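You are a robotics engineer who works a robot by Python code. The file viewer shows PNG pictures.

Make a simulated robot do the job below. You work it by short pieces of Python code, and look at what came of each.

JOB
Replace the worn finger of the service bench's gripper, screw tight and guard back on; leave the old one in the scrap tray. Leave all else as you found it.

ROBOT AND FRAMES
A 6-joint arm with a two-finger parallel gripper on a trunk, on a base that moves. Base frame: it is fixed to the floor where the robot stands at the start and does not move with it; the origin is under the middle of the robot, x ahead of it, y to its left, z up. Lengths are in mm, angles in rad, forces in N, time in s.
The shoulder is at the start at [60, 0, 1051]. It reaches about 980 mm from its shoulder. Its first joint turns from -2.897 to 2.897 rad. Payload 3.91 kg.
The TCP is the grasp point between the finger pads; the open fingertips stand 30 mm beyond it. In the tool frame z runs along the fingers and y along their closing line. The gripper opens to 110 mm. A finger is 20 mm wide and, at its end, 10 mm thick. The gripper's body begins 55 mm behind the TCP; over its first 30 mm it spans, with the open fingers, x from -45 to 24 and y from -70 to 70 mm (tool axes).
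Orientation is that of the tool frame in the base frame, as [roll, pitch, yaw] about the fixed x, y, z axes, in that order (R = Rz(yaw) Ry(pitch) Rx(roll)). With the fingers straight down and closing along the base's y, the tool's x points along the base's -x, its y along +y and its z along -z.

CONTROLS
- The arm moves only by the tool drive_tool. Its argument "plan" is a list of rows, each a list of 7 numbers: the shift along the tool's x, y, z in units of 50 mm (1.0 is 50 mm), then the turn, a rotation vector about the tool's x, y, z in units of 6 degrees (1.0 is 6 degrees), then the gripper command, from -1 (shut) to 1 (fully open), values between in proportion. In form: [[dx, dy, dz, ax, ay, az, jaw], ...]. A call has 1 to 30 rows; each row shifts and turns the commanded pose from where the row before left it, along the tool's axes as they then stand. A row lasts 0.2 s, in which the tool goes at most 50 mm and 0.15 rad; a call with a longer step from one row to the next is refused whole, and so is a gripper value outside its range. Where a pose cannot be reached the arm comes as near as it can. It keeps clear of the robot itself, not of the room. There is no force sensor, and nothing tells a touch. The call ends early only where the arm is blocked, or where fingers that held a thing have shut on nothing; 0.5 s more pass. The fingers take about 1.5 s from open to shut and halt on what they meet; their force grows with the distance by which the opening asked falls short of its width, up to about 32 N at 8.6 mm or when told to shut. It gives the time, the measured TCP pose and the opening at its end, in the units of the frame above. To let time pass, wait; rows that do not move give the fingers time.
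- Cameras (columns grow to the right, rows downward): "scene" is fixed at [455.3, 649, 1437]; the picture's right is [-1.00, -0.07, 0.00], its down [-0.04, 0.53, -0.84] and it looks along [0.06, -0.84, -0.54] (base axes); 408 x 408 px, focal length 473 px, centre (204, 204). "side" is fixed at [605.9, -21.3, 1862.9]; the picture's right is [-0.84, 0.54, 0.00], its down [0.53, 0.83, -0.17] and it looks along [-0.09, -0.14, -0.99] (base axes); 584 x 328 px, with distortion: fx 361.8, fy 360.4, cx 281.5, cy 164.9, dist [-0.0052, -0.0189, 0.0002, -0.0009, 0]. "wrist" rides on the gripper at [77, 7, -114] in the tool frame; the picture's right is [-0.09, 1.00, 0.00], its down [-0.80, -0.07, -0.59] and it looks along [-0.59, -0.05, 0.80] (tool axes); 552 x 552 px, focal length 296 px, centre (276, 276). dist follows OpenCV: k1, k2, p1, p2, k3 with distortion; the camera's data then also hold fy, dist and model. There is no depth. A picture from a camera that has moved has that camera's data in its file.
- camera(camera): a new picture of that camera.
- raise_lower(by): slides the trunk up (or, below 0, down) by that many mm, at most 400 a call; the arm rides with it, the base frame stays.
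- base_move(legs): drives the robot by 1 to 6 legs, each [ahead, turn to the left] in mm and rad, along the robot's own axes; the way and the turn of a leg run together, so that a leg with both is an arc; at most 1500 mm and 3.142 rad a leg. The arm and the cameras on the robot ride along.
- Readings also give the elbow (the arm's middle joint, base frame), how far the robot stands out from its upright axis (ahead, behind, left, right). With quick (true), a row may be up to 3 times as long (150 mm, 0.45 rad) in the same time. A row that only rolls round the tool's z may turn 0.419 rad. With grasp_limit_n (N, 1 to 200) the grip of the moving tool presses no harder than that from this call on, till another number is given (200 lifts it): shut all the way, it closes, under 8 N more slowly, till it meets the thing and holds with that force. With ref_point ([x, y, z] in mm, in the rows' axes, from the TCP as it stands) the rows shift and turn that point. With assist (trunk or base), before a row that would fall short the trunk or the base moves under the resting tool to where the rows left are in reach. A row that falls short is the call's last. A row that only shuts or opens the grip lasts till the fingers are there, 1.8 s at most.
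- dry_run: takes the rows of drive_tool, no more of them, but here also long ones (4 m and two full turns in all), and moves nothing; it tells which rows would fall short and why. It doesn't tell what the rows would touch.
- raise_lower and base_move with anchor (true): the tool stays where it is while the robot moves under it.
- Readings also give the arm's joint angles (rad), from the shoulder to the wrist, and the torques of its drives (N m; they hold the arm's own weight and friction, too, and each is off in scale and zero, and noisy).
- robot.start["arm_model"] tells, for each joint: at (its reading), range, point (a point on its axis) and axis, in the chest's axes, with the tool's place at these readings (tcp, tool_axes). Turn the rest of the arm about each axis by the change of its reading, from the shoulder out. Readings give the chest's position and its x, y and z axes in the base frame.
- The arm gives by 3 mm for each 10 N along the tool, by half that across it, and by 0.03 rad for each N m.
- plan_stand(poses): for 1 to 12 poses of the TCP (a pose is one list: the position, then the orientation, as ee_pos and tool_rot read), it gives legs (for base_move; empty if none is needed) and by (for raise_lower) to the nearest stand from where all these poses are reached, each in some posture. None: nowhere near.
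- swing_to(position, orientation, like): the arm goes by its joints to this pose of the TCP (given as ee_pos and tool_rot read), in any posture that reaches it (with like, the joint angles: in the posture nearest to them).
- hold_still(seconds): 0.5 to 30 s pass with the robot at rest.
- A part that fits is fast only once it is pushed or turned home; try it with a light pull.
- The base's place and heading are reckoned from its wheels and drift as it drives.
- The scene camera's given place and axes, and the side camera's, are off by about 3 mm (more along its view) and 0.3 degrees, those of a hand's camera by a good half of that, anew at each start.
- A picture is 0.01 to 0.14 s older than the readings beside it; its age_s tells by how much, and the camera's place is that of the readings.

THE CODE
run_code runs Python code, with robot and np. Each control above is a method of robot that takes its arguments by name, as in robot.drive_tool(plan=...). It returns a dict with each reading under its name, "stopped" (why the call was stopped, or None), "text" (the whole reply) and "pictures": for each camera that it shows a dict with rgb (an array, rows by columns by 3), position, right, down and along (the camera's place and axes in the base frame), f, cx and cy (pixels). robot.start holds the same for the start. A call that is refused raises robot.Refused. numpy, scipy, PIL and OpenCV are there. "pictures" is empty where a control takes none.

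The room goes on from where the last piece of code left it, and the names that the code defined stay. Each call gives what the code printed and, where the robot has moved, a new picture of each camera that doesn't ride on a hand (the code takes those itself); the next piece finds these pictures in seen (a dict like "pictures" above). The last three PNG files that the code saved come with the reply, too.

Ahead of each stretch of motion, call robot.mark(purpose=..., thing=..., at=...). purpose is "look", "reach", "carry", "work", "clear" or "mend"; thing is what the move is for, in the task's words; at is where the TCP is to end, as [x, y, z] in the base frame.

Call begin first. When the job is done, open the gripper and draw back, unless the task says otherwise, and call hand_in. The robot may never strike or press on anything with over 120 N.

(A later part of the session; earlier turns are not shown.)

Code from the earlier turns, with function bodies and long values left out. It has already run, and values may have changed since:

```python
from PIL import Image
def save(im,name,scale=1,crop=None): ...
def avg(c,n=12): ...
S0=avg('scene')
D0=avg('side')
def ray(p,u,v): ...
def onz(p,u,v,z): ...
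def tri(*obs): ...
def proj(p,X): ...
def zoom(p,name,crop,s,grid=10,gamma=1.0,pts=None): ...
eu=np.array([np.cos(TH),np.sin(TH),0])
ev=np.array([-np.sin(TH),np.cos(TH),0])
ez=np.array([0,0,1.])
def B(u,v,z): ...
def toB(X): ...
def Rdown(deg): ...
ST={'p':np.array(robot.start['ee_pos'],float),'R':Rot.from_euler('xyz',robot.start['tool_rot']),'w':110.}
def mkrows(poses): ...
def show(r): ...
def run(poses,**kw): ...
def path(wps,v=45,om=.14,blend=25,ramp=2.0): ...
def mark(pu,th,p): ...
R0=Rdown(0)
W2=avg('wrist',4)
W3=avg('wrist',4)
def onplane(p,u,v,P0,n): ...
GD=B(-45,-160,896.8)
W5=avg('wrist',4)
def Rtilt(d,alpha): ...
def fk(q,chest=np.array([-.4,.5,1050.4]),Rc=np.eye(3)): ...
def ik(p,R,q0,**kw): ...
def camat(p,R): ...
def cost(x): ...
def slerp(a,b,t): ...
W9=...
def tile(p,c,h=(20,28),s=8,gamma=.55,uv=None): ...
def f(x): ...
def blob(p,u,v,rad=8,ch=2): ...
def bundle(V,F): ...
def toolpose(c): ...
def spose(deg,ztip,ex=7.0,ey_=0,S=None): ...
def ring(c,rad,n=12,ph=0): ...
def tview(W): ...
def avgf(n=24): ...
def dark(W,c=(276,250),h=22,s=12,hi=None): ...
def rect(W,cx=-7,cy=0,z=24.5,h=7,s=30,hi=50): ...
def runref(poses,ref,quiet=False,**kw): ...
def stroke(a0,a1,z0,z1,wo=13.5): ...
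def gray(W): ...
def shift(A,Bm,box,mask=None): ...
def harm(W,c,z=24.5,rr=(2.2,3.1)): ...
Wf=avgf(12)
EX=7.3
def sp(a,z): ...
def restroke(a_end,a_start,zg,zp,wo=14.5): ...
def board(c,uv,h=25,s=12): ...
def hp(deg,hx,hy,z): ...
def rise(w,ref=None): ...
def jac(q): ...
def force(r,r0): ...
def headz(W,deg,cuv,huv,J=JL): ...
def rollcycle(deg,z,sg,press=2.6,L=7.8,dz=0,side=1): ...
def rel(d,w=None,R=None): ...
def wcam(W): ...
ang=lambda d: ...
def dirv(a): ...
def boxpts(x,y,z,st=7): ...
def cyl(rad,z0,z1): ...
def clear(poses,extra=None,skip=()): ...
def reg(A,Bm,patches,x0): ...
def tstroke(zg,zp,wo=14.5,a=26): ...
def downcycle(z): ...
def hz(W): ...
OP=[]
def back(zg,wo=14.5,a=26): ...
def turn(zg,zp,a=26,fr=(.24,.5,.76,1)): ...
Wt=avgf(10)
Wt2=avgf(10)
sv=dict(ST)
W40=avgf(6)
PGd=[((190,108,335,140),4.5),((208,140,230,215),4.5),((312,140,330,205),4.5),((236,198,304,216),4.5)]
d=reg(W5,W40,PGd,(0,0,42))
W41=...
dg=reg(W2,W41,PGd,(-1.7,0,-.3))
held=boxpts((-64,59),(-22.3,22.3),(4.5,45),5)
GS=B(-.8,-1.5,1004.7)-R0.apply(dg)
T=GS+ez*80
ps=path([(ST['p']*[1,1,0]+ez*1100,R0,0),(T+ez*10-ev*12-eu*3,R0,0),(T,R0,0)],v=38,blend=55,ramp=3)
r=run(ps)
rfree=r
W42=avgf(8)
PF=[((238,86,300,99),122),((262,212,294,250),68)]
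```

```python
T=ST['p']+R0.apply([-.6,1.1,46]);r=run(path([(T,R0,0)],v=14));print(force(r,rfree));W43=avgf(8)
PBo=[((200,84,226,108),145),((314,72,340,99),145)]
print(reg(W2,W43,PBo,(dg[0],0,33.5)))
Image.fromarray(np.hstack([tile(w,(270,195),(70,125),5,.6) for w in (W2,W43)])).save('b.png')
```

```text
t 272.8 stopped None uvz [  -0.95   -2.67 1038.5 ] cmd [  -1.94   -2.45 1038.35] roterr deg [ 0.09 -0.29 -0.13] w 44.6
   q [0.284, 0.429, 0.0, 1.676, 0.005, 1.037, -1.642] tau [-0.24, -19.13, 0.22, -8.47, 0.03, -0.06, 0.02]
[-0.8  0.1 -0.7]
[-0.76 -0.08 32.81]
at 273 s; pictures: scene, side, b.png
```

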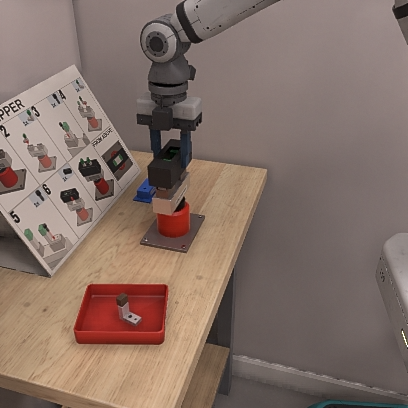

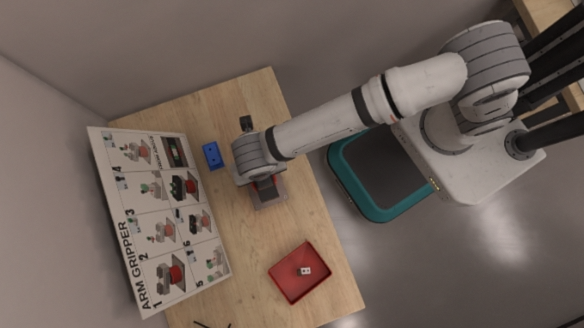

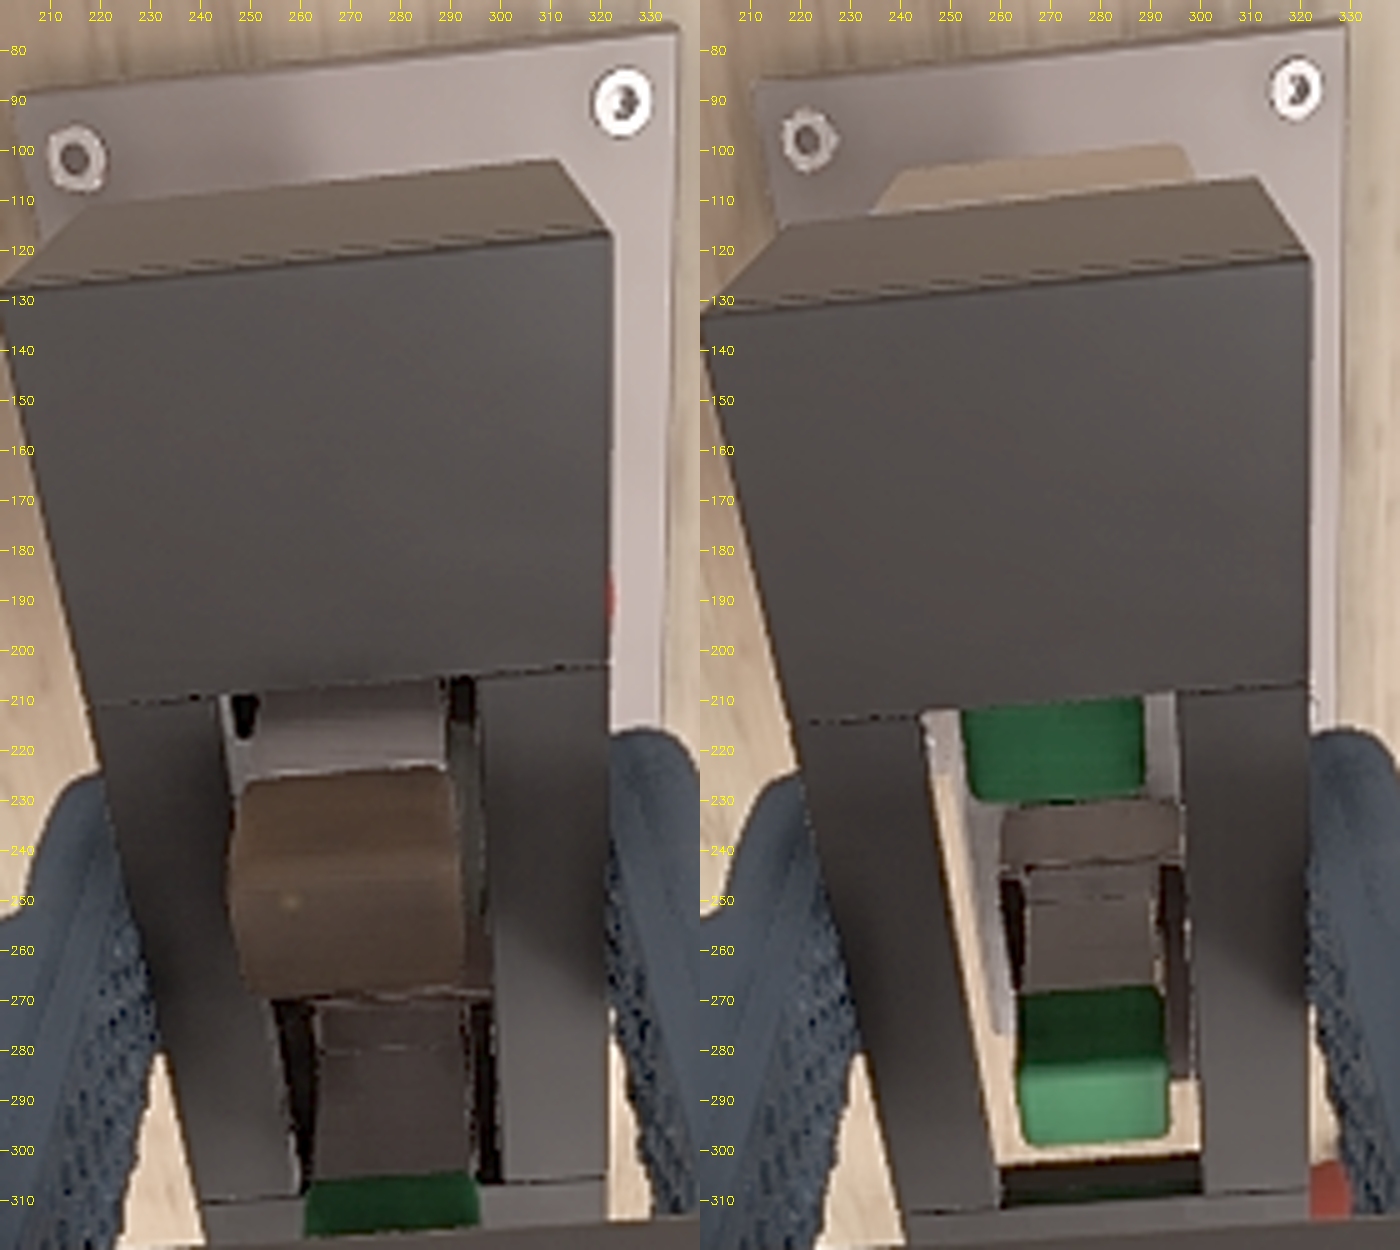

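```python
rfree=r
r=run([rel([.5,0,1.5]),rel([.6,0,5]),rel([.6,0,10]),rel([.6,0,15]),rel([.6,0,19])]);print(force(r,rfree));W44=avgf(8)
d=reg(W2,W44,PBo,(dg[0],0,14));print(d,reg(W2,W44,[((262,276,294,286),16)],(dg[0],0,14)))
Image.fromarray(np.hstack([tile(w,(270,195),(70,125),5,.6) for w in (W2,W44)])).save('b.png')
zoom(avg('scene',6),'c.png',(140,140,205,225),10,gamma=.7)
```

```text
t 274.1 stopped None uvz [  -1.35   -3.16 1018.8 ] cmd [  -1.94   -3.05 1019.35] roterr deg [ 0.09 -0.29 -0.13] w 44.6
   q [0.284, 0.449, 0.0, 1.7, 0.005, 0.991, -1.644] tau [0.25, -18.89, 0.24, -8.28, -0.01, -0.06, -0.02]
[-0.  -0.4 -0.5]
[-1.27 -0.67 13.83] [-1.02 -0.52 13.45]
at 274 s; pictures: scene, side, b.png, c.png
```

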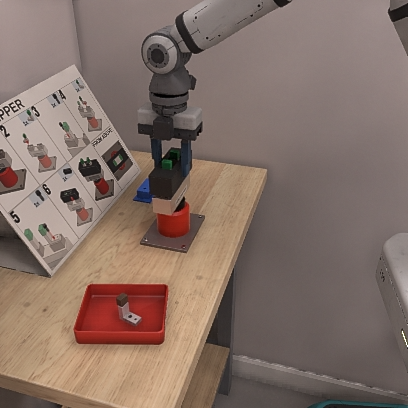

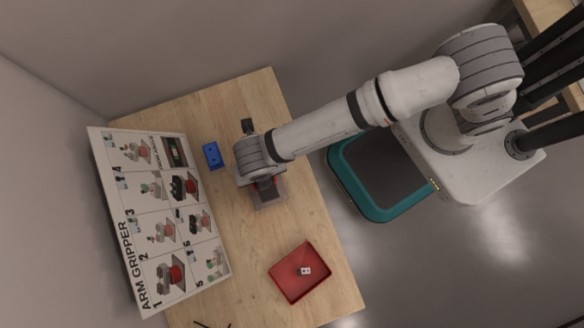

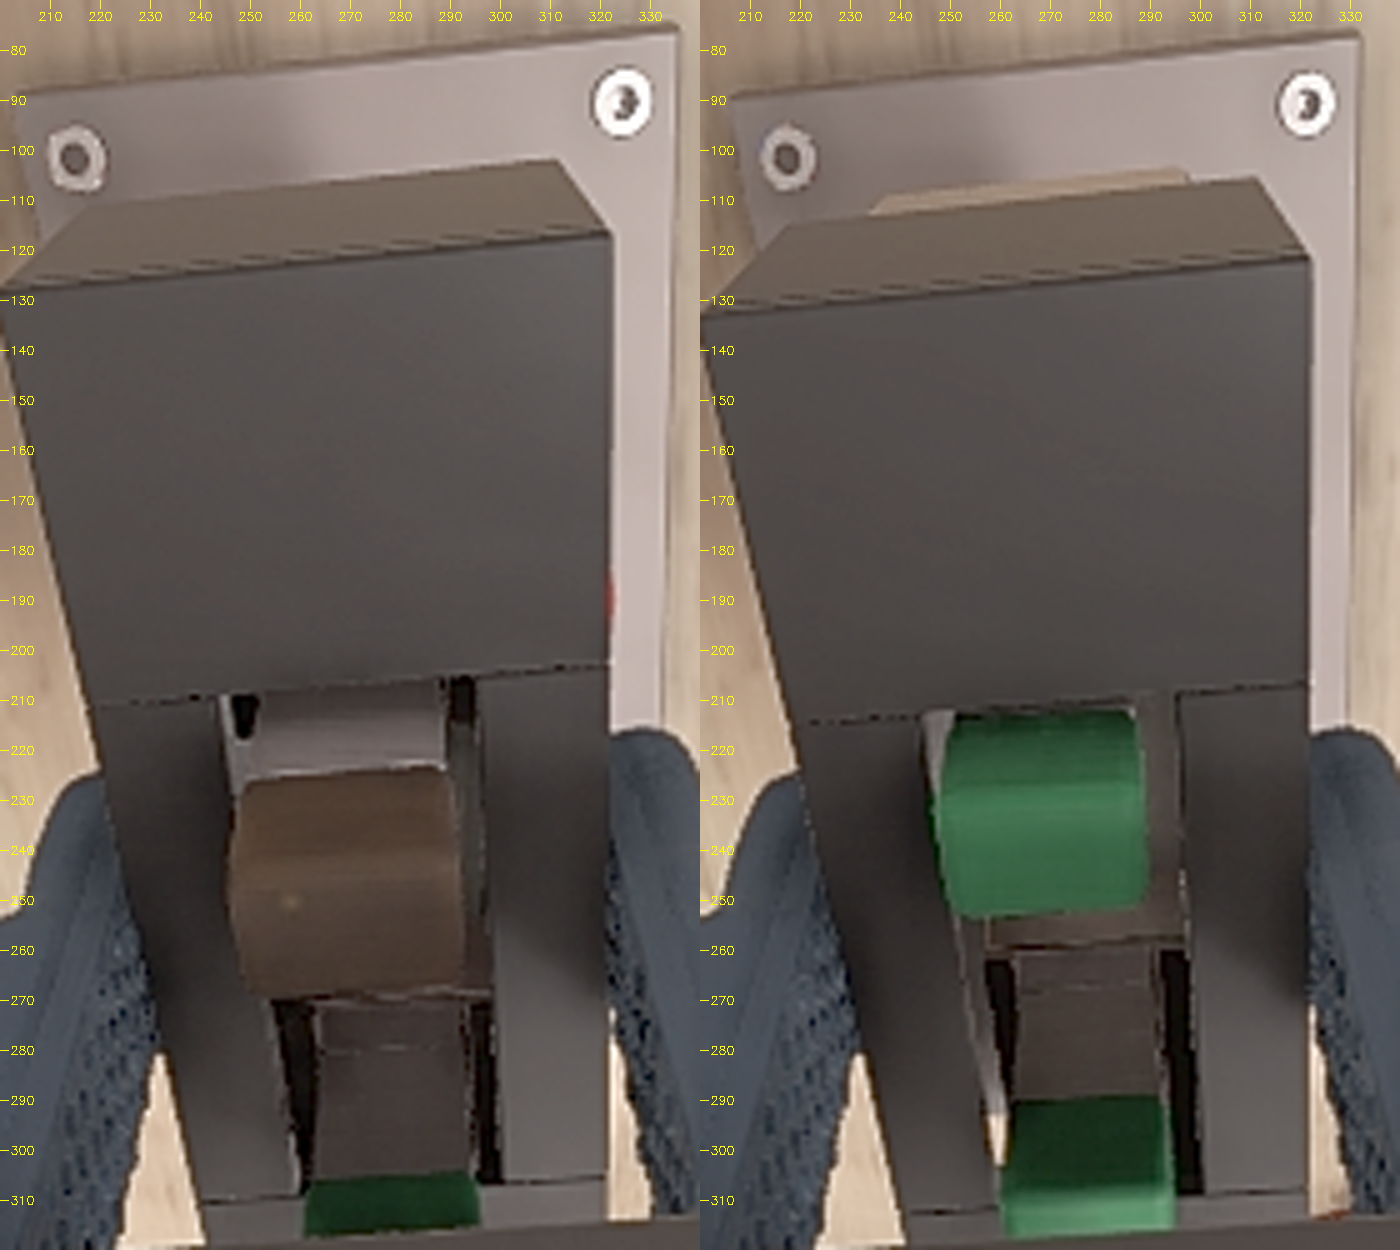

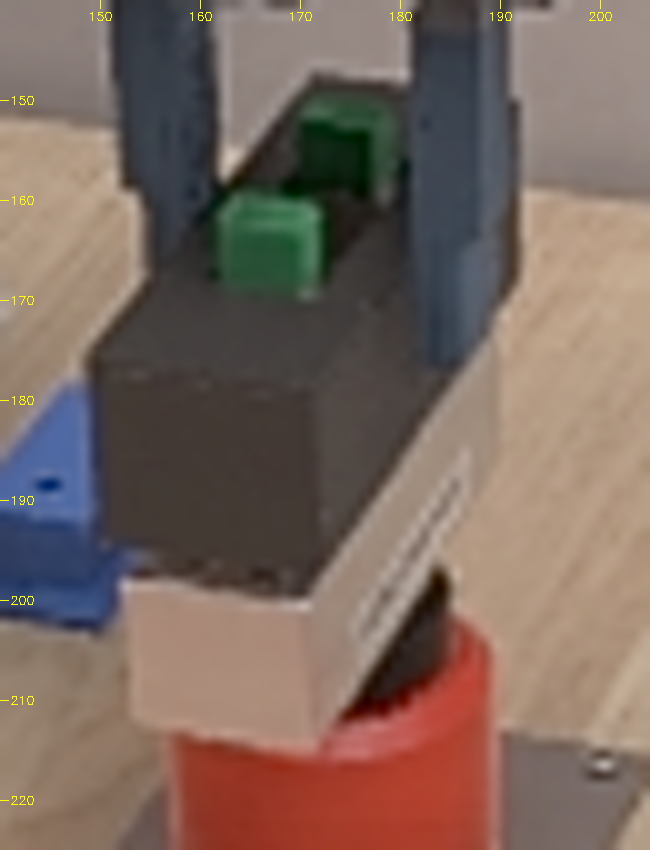

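```python
mark('work','guard',ST['p']-ez*15)
r=run([rel([.35,-.6,z]) for z in (1,2.5,4,5.5,7,8.5,10)]);Fz=force(r,rfree);print(Fz);W45=avgf(8)
print(reg(W2,W45,PBo,(dg[0],0,4)),reg(W41,W45,PGd[:3],(0.1,0.1,0.1)))
if Fz[2]>-3:
    r=run([rel([0,0,z]) for z in (2,4,6,8,9)]);Fz=force(r,rfree);print(Fz);W46=avgf(8)
    print(reg(W2,W46,PBo,(dg[0],0,0)),reg(W41,W46,PGd[:3],(0.1,0.1,0.1)))
zoom(avg('scene',6),'c.png',(140,140,205,225),10,gamma=.7)
```

```text
t 275.8 stopped None uvz [   0.13   -3.86 1009.7 ] cmd [  -1.34   -3.4  1009.35] roterr deg [ 0.09 -0.29 -0.13] w 44.6
   q [0.284, 0.463, 0.0, 1.707, 0.005, 0.972, -1.644] tau [-0.15, -18.97, 0.12, -8.19, 0.02, -0.06, -0.03]
[-0.1 -0.1 -0.6]
[-1.49  0.42  4.04] [-0.06 -0.    0.16]
t 277.0 stopped None uvz [  -1.32   -2.85 1003.7 ] cmd [  -1.34   -3.4  1000.35] roterr deg [ 0.21 -0.29 -0.13] w 44.6
   q [0.284, 0.469, 0.0, 1.712, 0.007, 0.96, -1.644] tau [0.48, -14.27, 0.28, -3.91, -0.06, 0.44, -0.05]
[ -2.6  -0.5 -10. ]
[-1.29  0.07 -0.08] [-0.09  0.01  0.17]
at 277 s; pictures: scene, side, c.png
```

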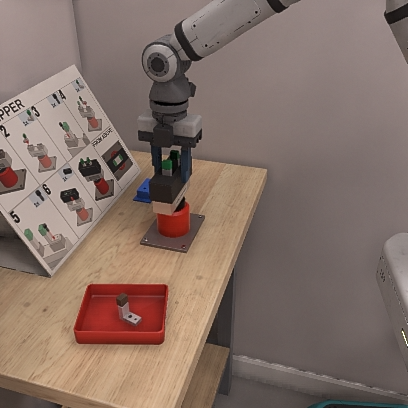

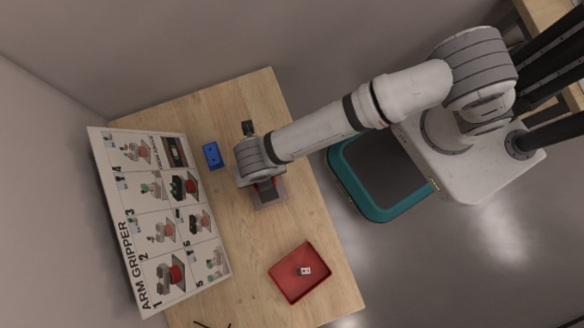

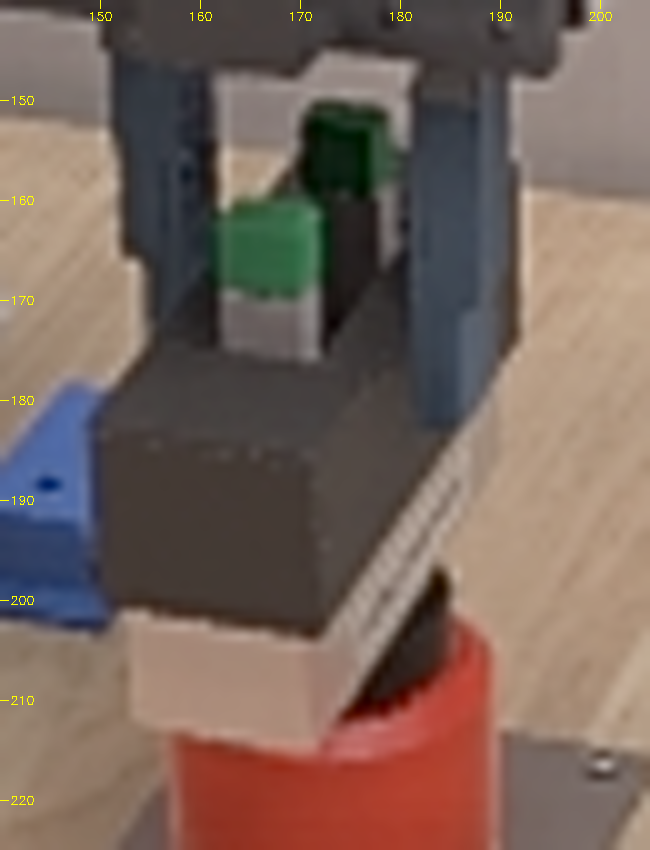

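```python
r=run([rel([0,0,1.8]),rel([0,0,3.3])]);print(force(r,rfree));W47=avgf(8)
PC=[((246,222,294,275),-22)]
print(reg(W46,W47,PBo,(0.1,0.1,0.1)),shift(W46,W47,(246,222,294,275)),reg(W46,W47,PGd[:3],(0.1,0.1,0.1)))
r=run([rel([0,0,-3]),rel([0,0,-6.5]),rel([0,0,-8.7])]);print(force(r,rfree));W48=avgf(8)
print(reg(W46,W48,PBo,(0.1,0.1,0.1)),shift(W46,W48,(246,222,294,275)),reg(W46,W48,PGd[:3],(0.1,0.1,0.1)))
```

```text
t 277.5 stopped None uvz [  -1.32   -2.85 1003.7 ] cmd [ -1.34  -3.4  997.05] roterr deg [ 0.21 -0.29 -0.13] w 44.6
   q [0.284, 0.469, 0.0, 1.71, 0.007, 0.962, -1.644] tau [-0.43, -10.56, 0.16, -2.91, -0.15, -0.13, 0.03]
[  0.   -0.5 -16.7]
[-0.02  0.01  0.07] [0.   0.02] [-0.01 -0.01  0.02]
t 278.3 stopped None uvz [  -1.32   -2.85 1003.8 ] cmd [  -1.34   -3.4  1005.75] roterr deg [ 0.09 -0.29 -0.13] w 44.6
   q [0.284, 0.468, 0.0, 1.712, 0.007, 0.962, -1.644] tau [1.08, -18.89, 0.28, -8.16, -0.52, -0.31, 0.0]
[ 0.6 -2.8 -1.5]
[ 0.01 -0.04 -0.02] [0.11 0.01] [-0.02  0.01  0.03]
at 278 s; pictures: scene, side
```

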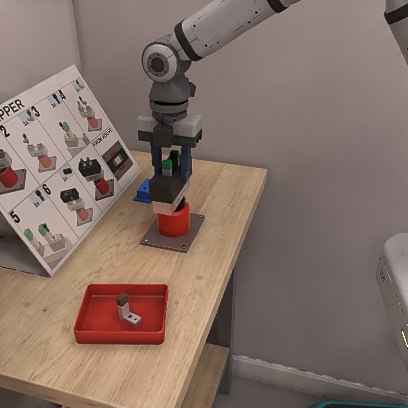

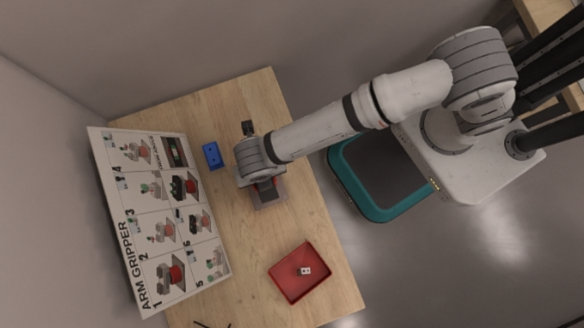

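```python
r=run([rel([0,0,-1.4])]);print(force(r,rfree));W48=avgf(8)
print(reg(W46,W48,PBo,(0.1,0.1,0.1)),shift(W46,W48,(246,222,294,275)),reg(W46,W48,PGd[:3],(0.1,0.1,0.1)))
```

```text
t 278.7 stopped None uvz [  -1.32   -2.85 1003.8 ] cmd [  -1.34   -3.4  1007.15] roterr deg [ 0.09 -0.29 -0.13] w 44.6
   q [0.284, 0.466, 0.0, 1.714, 0.007, 0.962, -1.644] tau [-0.43, -21.18, 0.11, -9.54, -0.1, -0.08, 0.02]
[-0.  -0.4  3.5]
[ 0.01 -0.05  0.  ] [0.1  0.01] [-0.02  0.01  0.03]
at 279 s; pictures: scene, side
```

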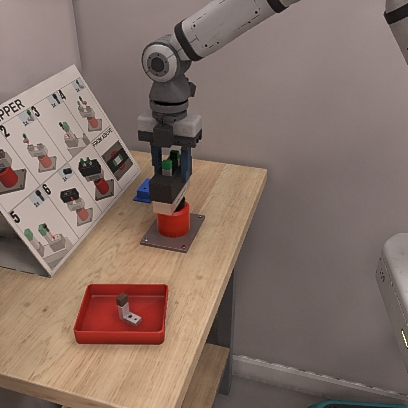

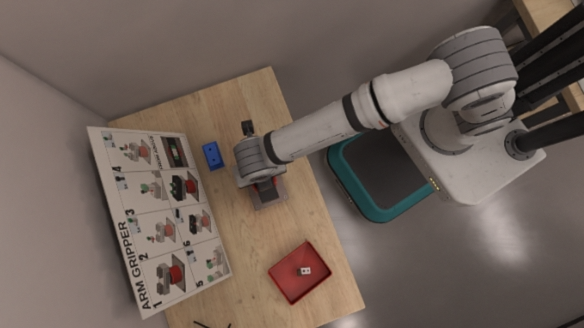

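```python
T=B(-130,-60,1140)
mark('clear','guard',T)
ps=[rel([0,0,2]),rel([0,0,2],72)]
sv=dict(ST);ST['p']=ps[-1][0];ST['w']=72
ps+=path([(B(-1.3,-3.4,1115),R0,100),(T,R0,110)],v=32,blend=35,ramp=2.5);ST.update(sv);clear(ps,skip=('guard',))
r=run(ps)
SE=avg('scene',10);DE=avg('side',10);WE=avgf(6)
Image.fromarray(np.hstack([tile(s,(150,245),(90,110),4,.8) for s in (S0,SE)])).save('a.png')
Image.fromarray(np.hstack([tile(s,(255,225),(85,103),4,.8) for s in (D0,DE)])).save('b.png')
zoom(WE,'c.png',(0,0,552,400),2,grid=50,gamma=.7)
print('guard',shift(S0,SE,(146,176,192,208)),'tray',shift(S0,SE,(70,328,172,348)),'block',shift(D0,DE,(198,137,228,175)),'key',shift(D0,DE,(188,316,235,326)))
```

```text
13 rows {('body', 'good'): (32.1, 0), ('body', 'new'): (32.1, 0), ('fing', 'fixture'): (3.1, 0), ('fing', 'jaws'): (0.0, 0), ('fing', 'good'): (8.4, 0), ('fing', 'new'): (2.6, 0)}
t 282.1 stopped None uvz [-127.66  -60.63 1138.4 ] cmd [-130.  -60. 1140.] roterr deg [ 0.21 -0.17 -0.13] w 109.6
   q [0.443, 0.065, 0.0, 1.89, 0.003, 1.187, -1.799] tau [-0.69, -10.93, 0.15, -9.24, -0.07, 0.09, 0.03]
guard [0.03 0.02] tray [0.01 0.01] block [ 0.04 -0.  ] key [0.01 0.  ]
at 282 s; pictures: scene, side, a.png, b.png, c.png
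```

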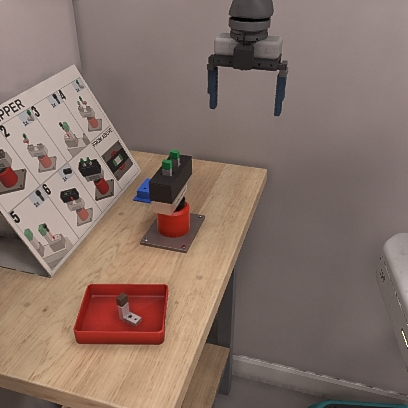

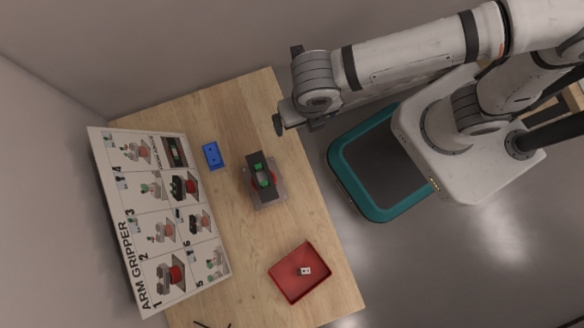

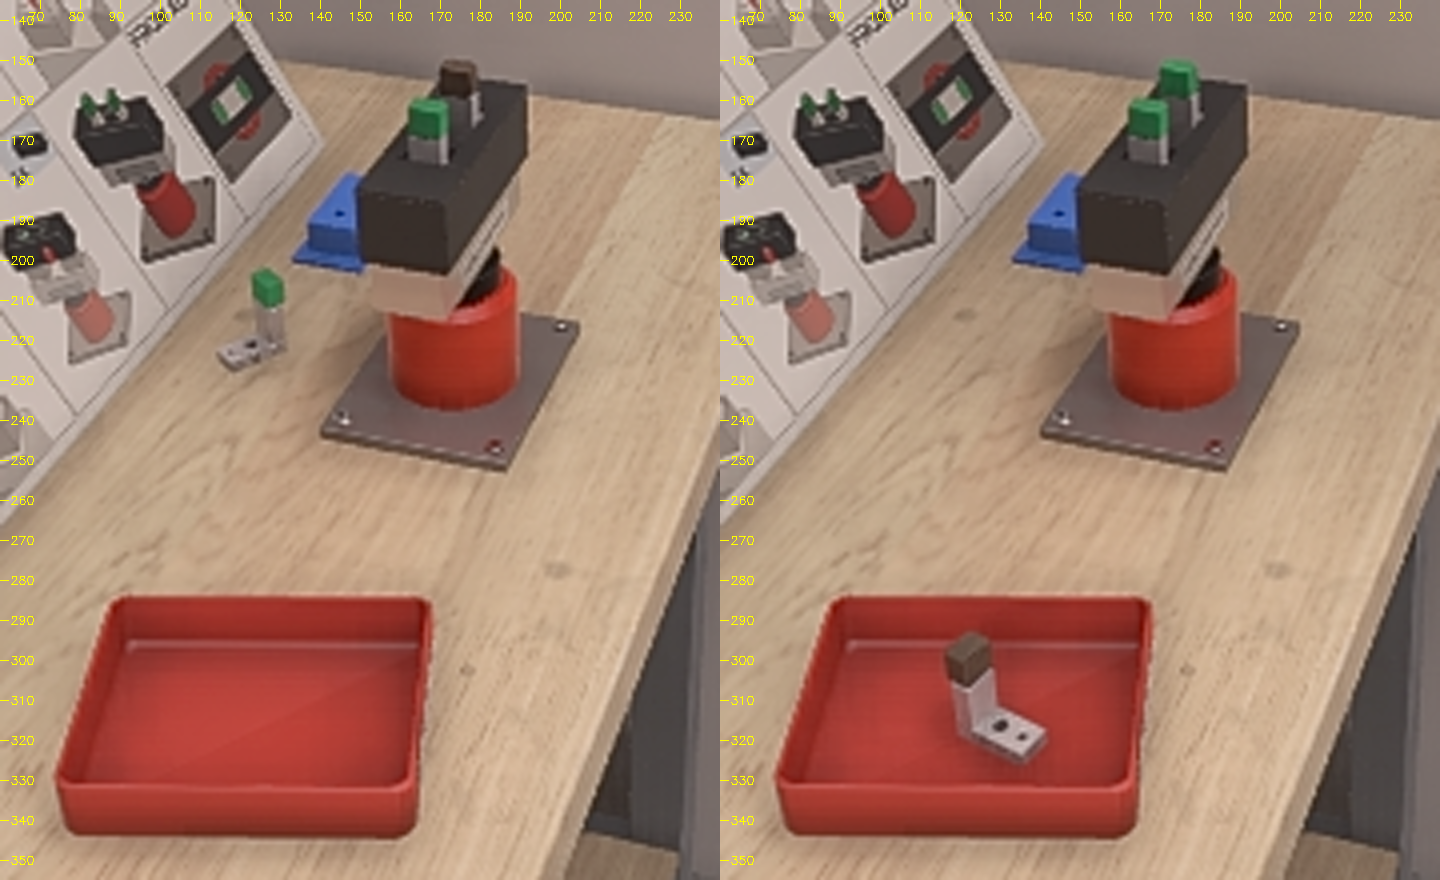

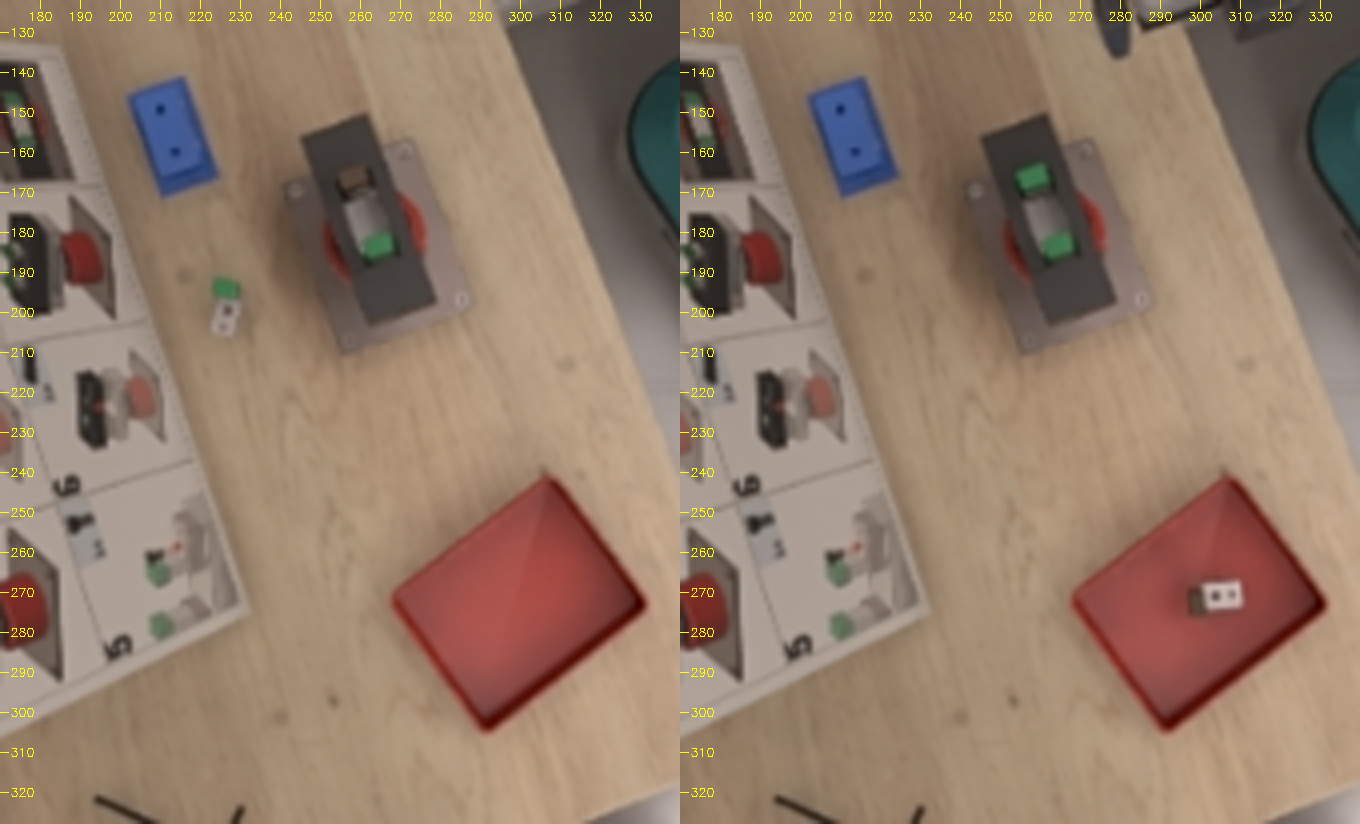

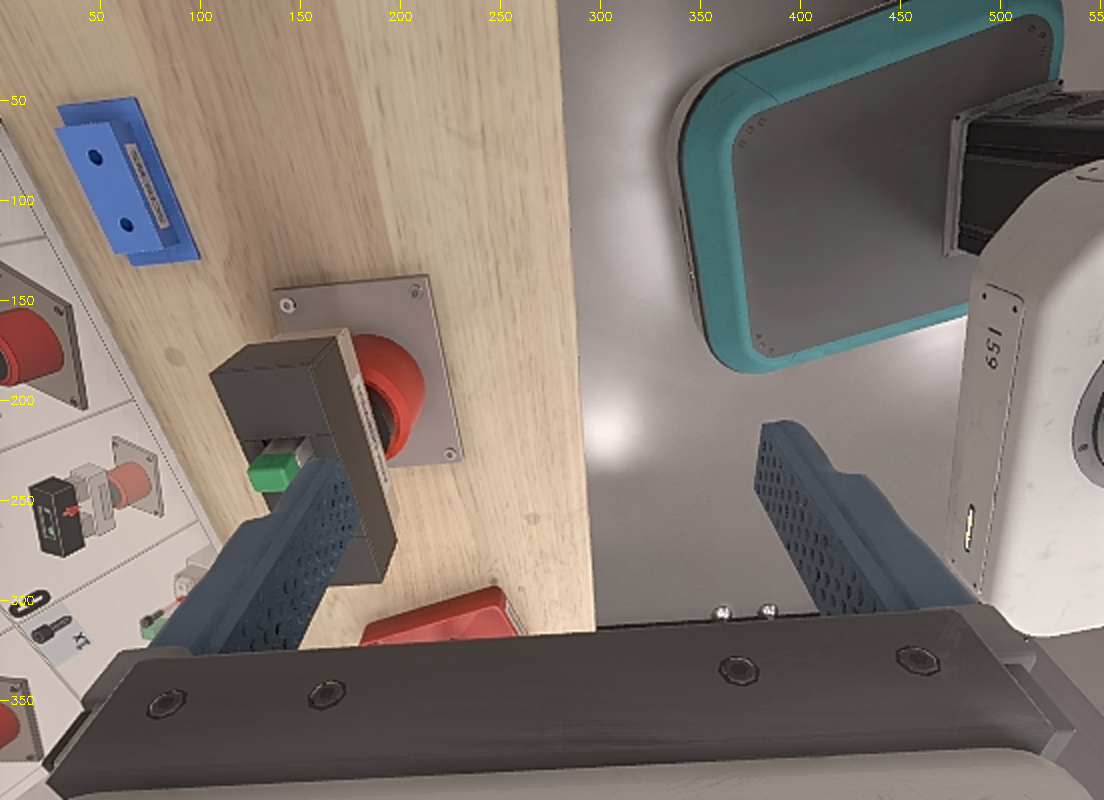

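Request:
hand_in()

```text
Handed in.
```

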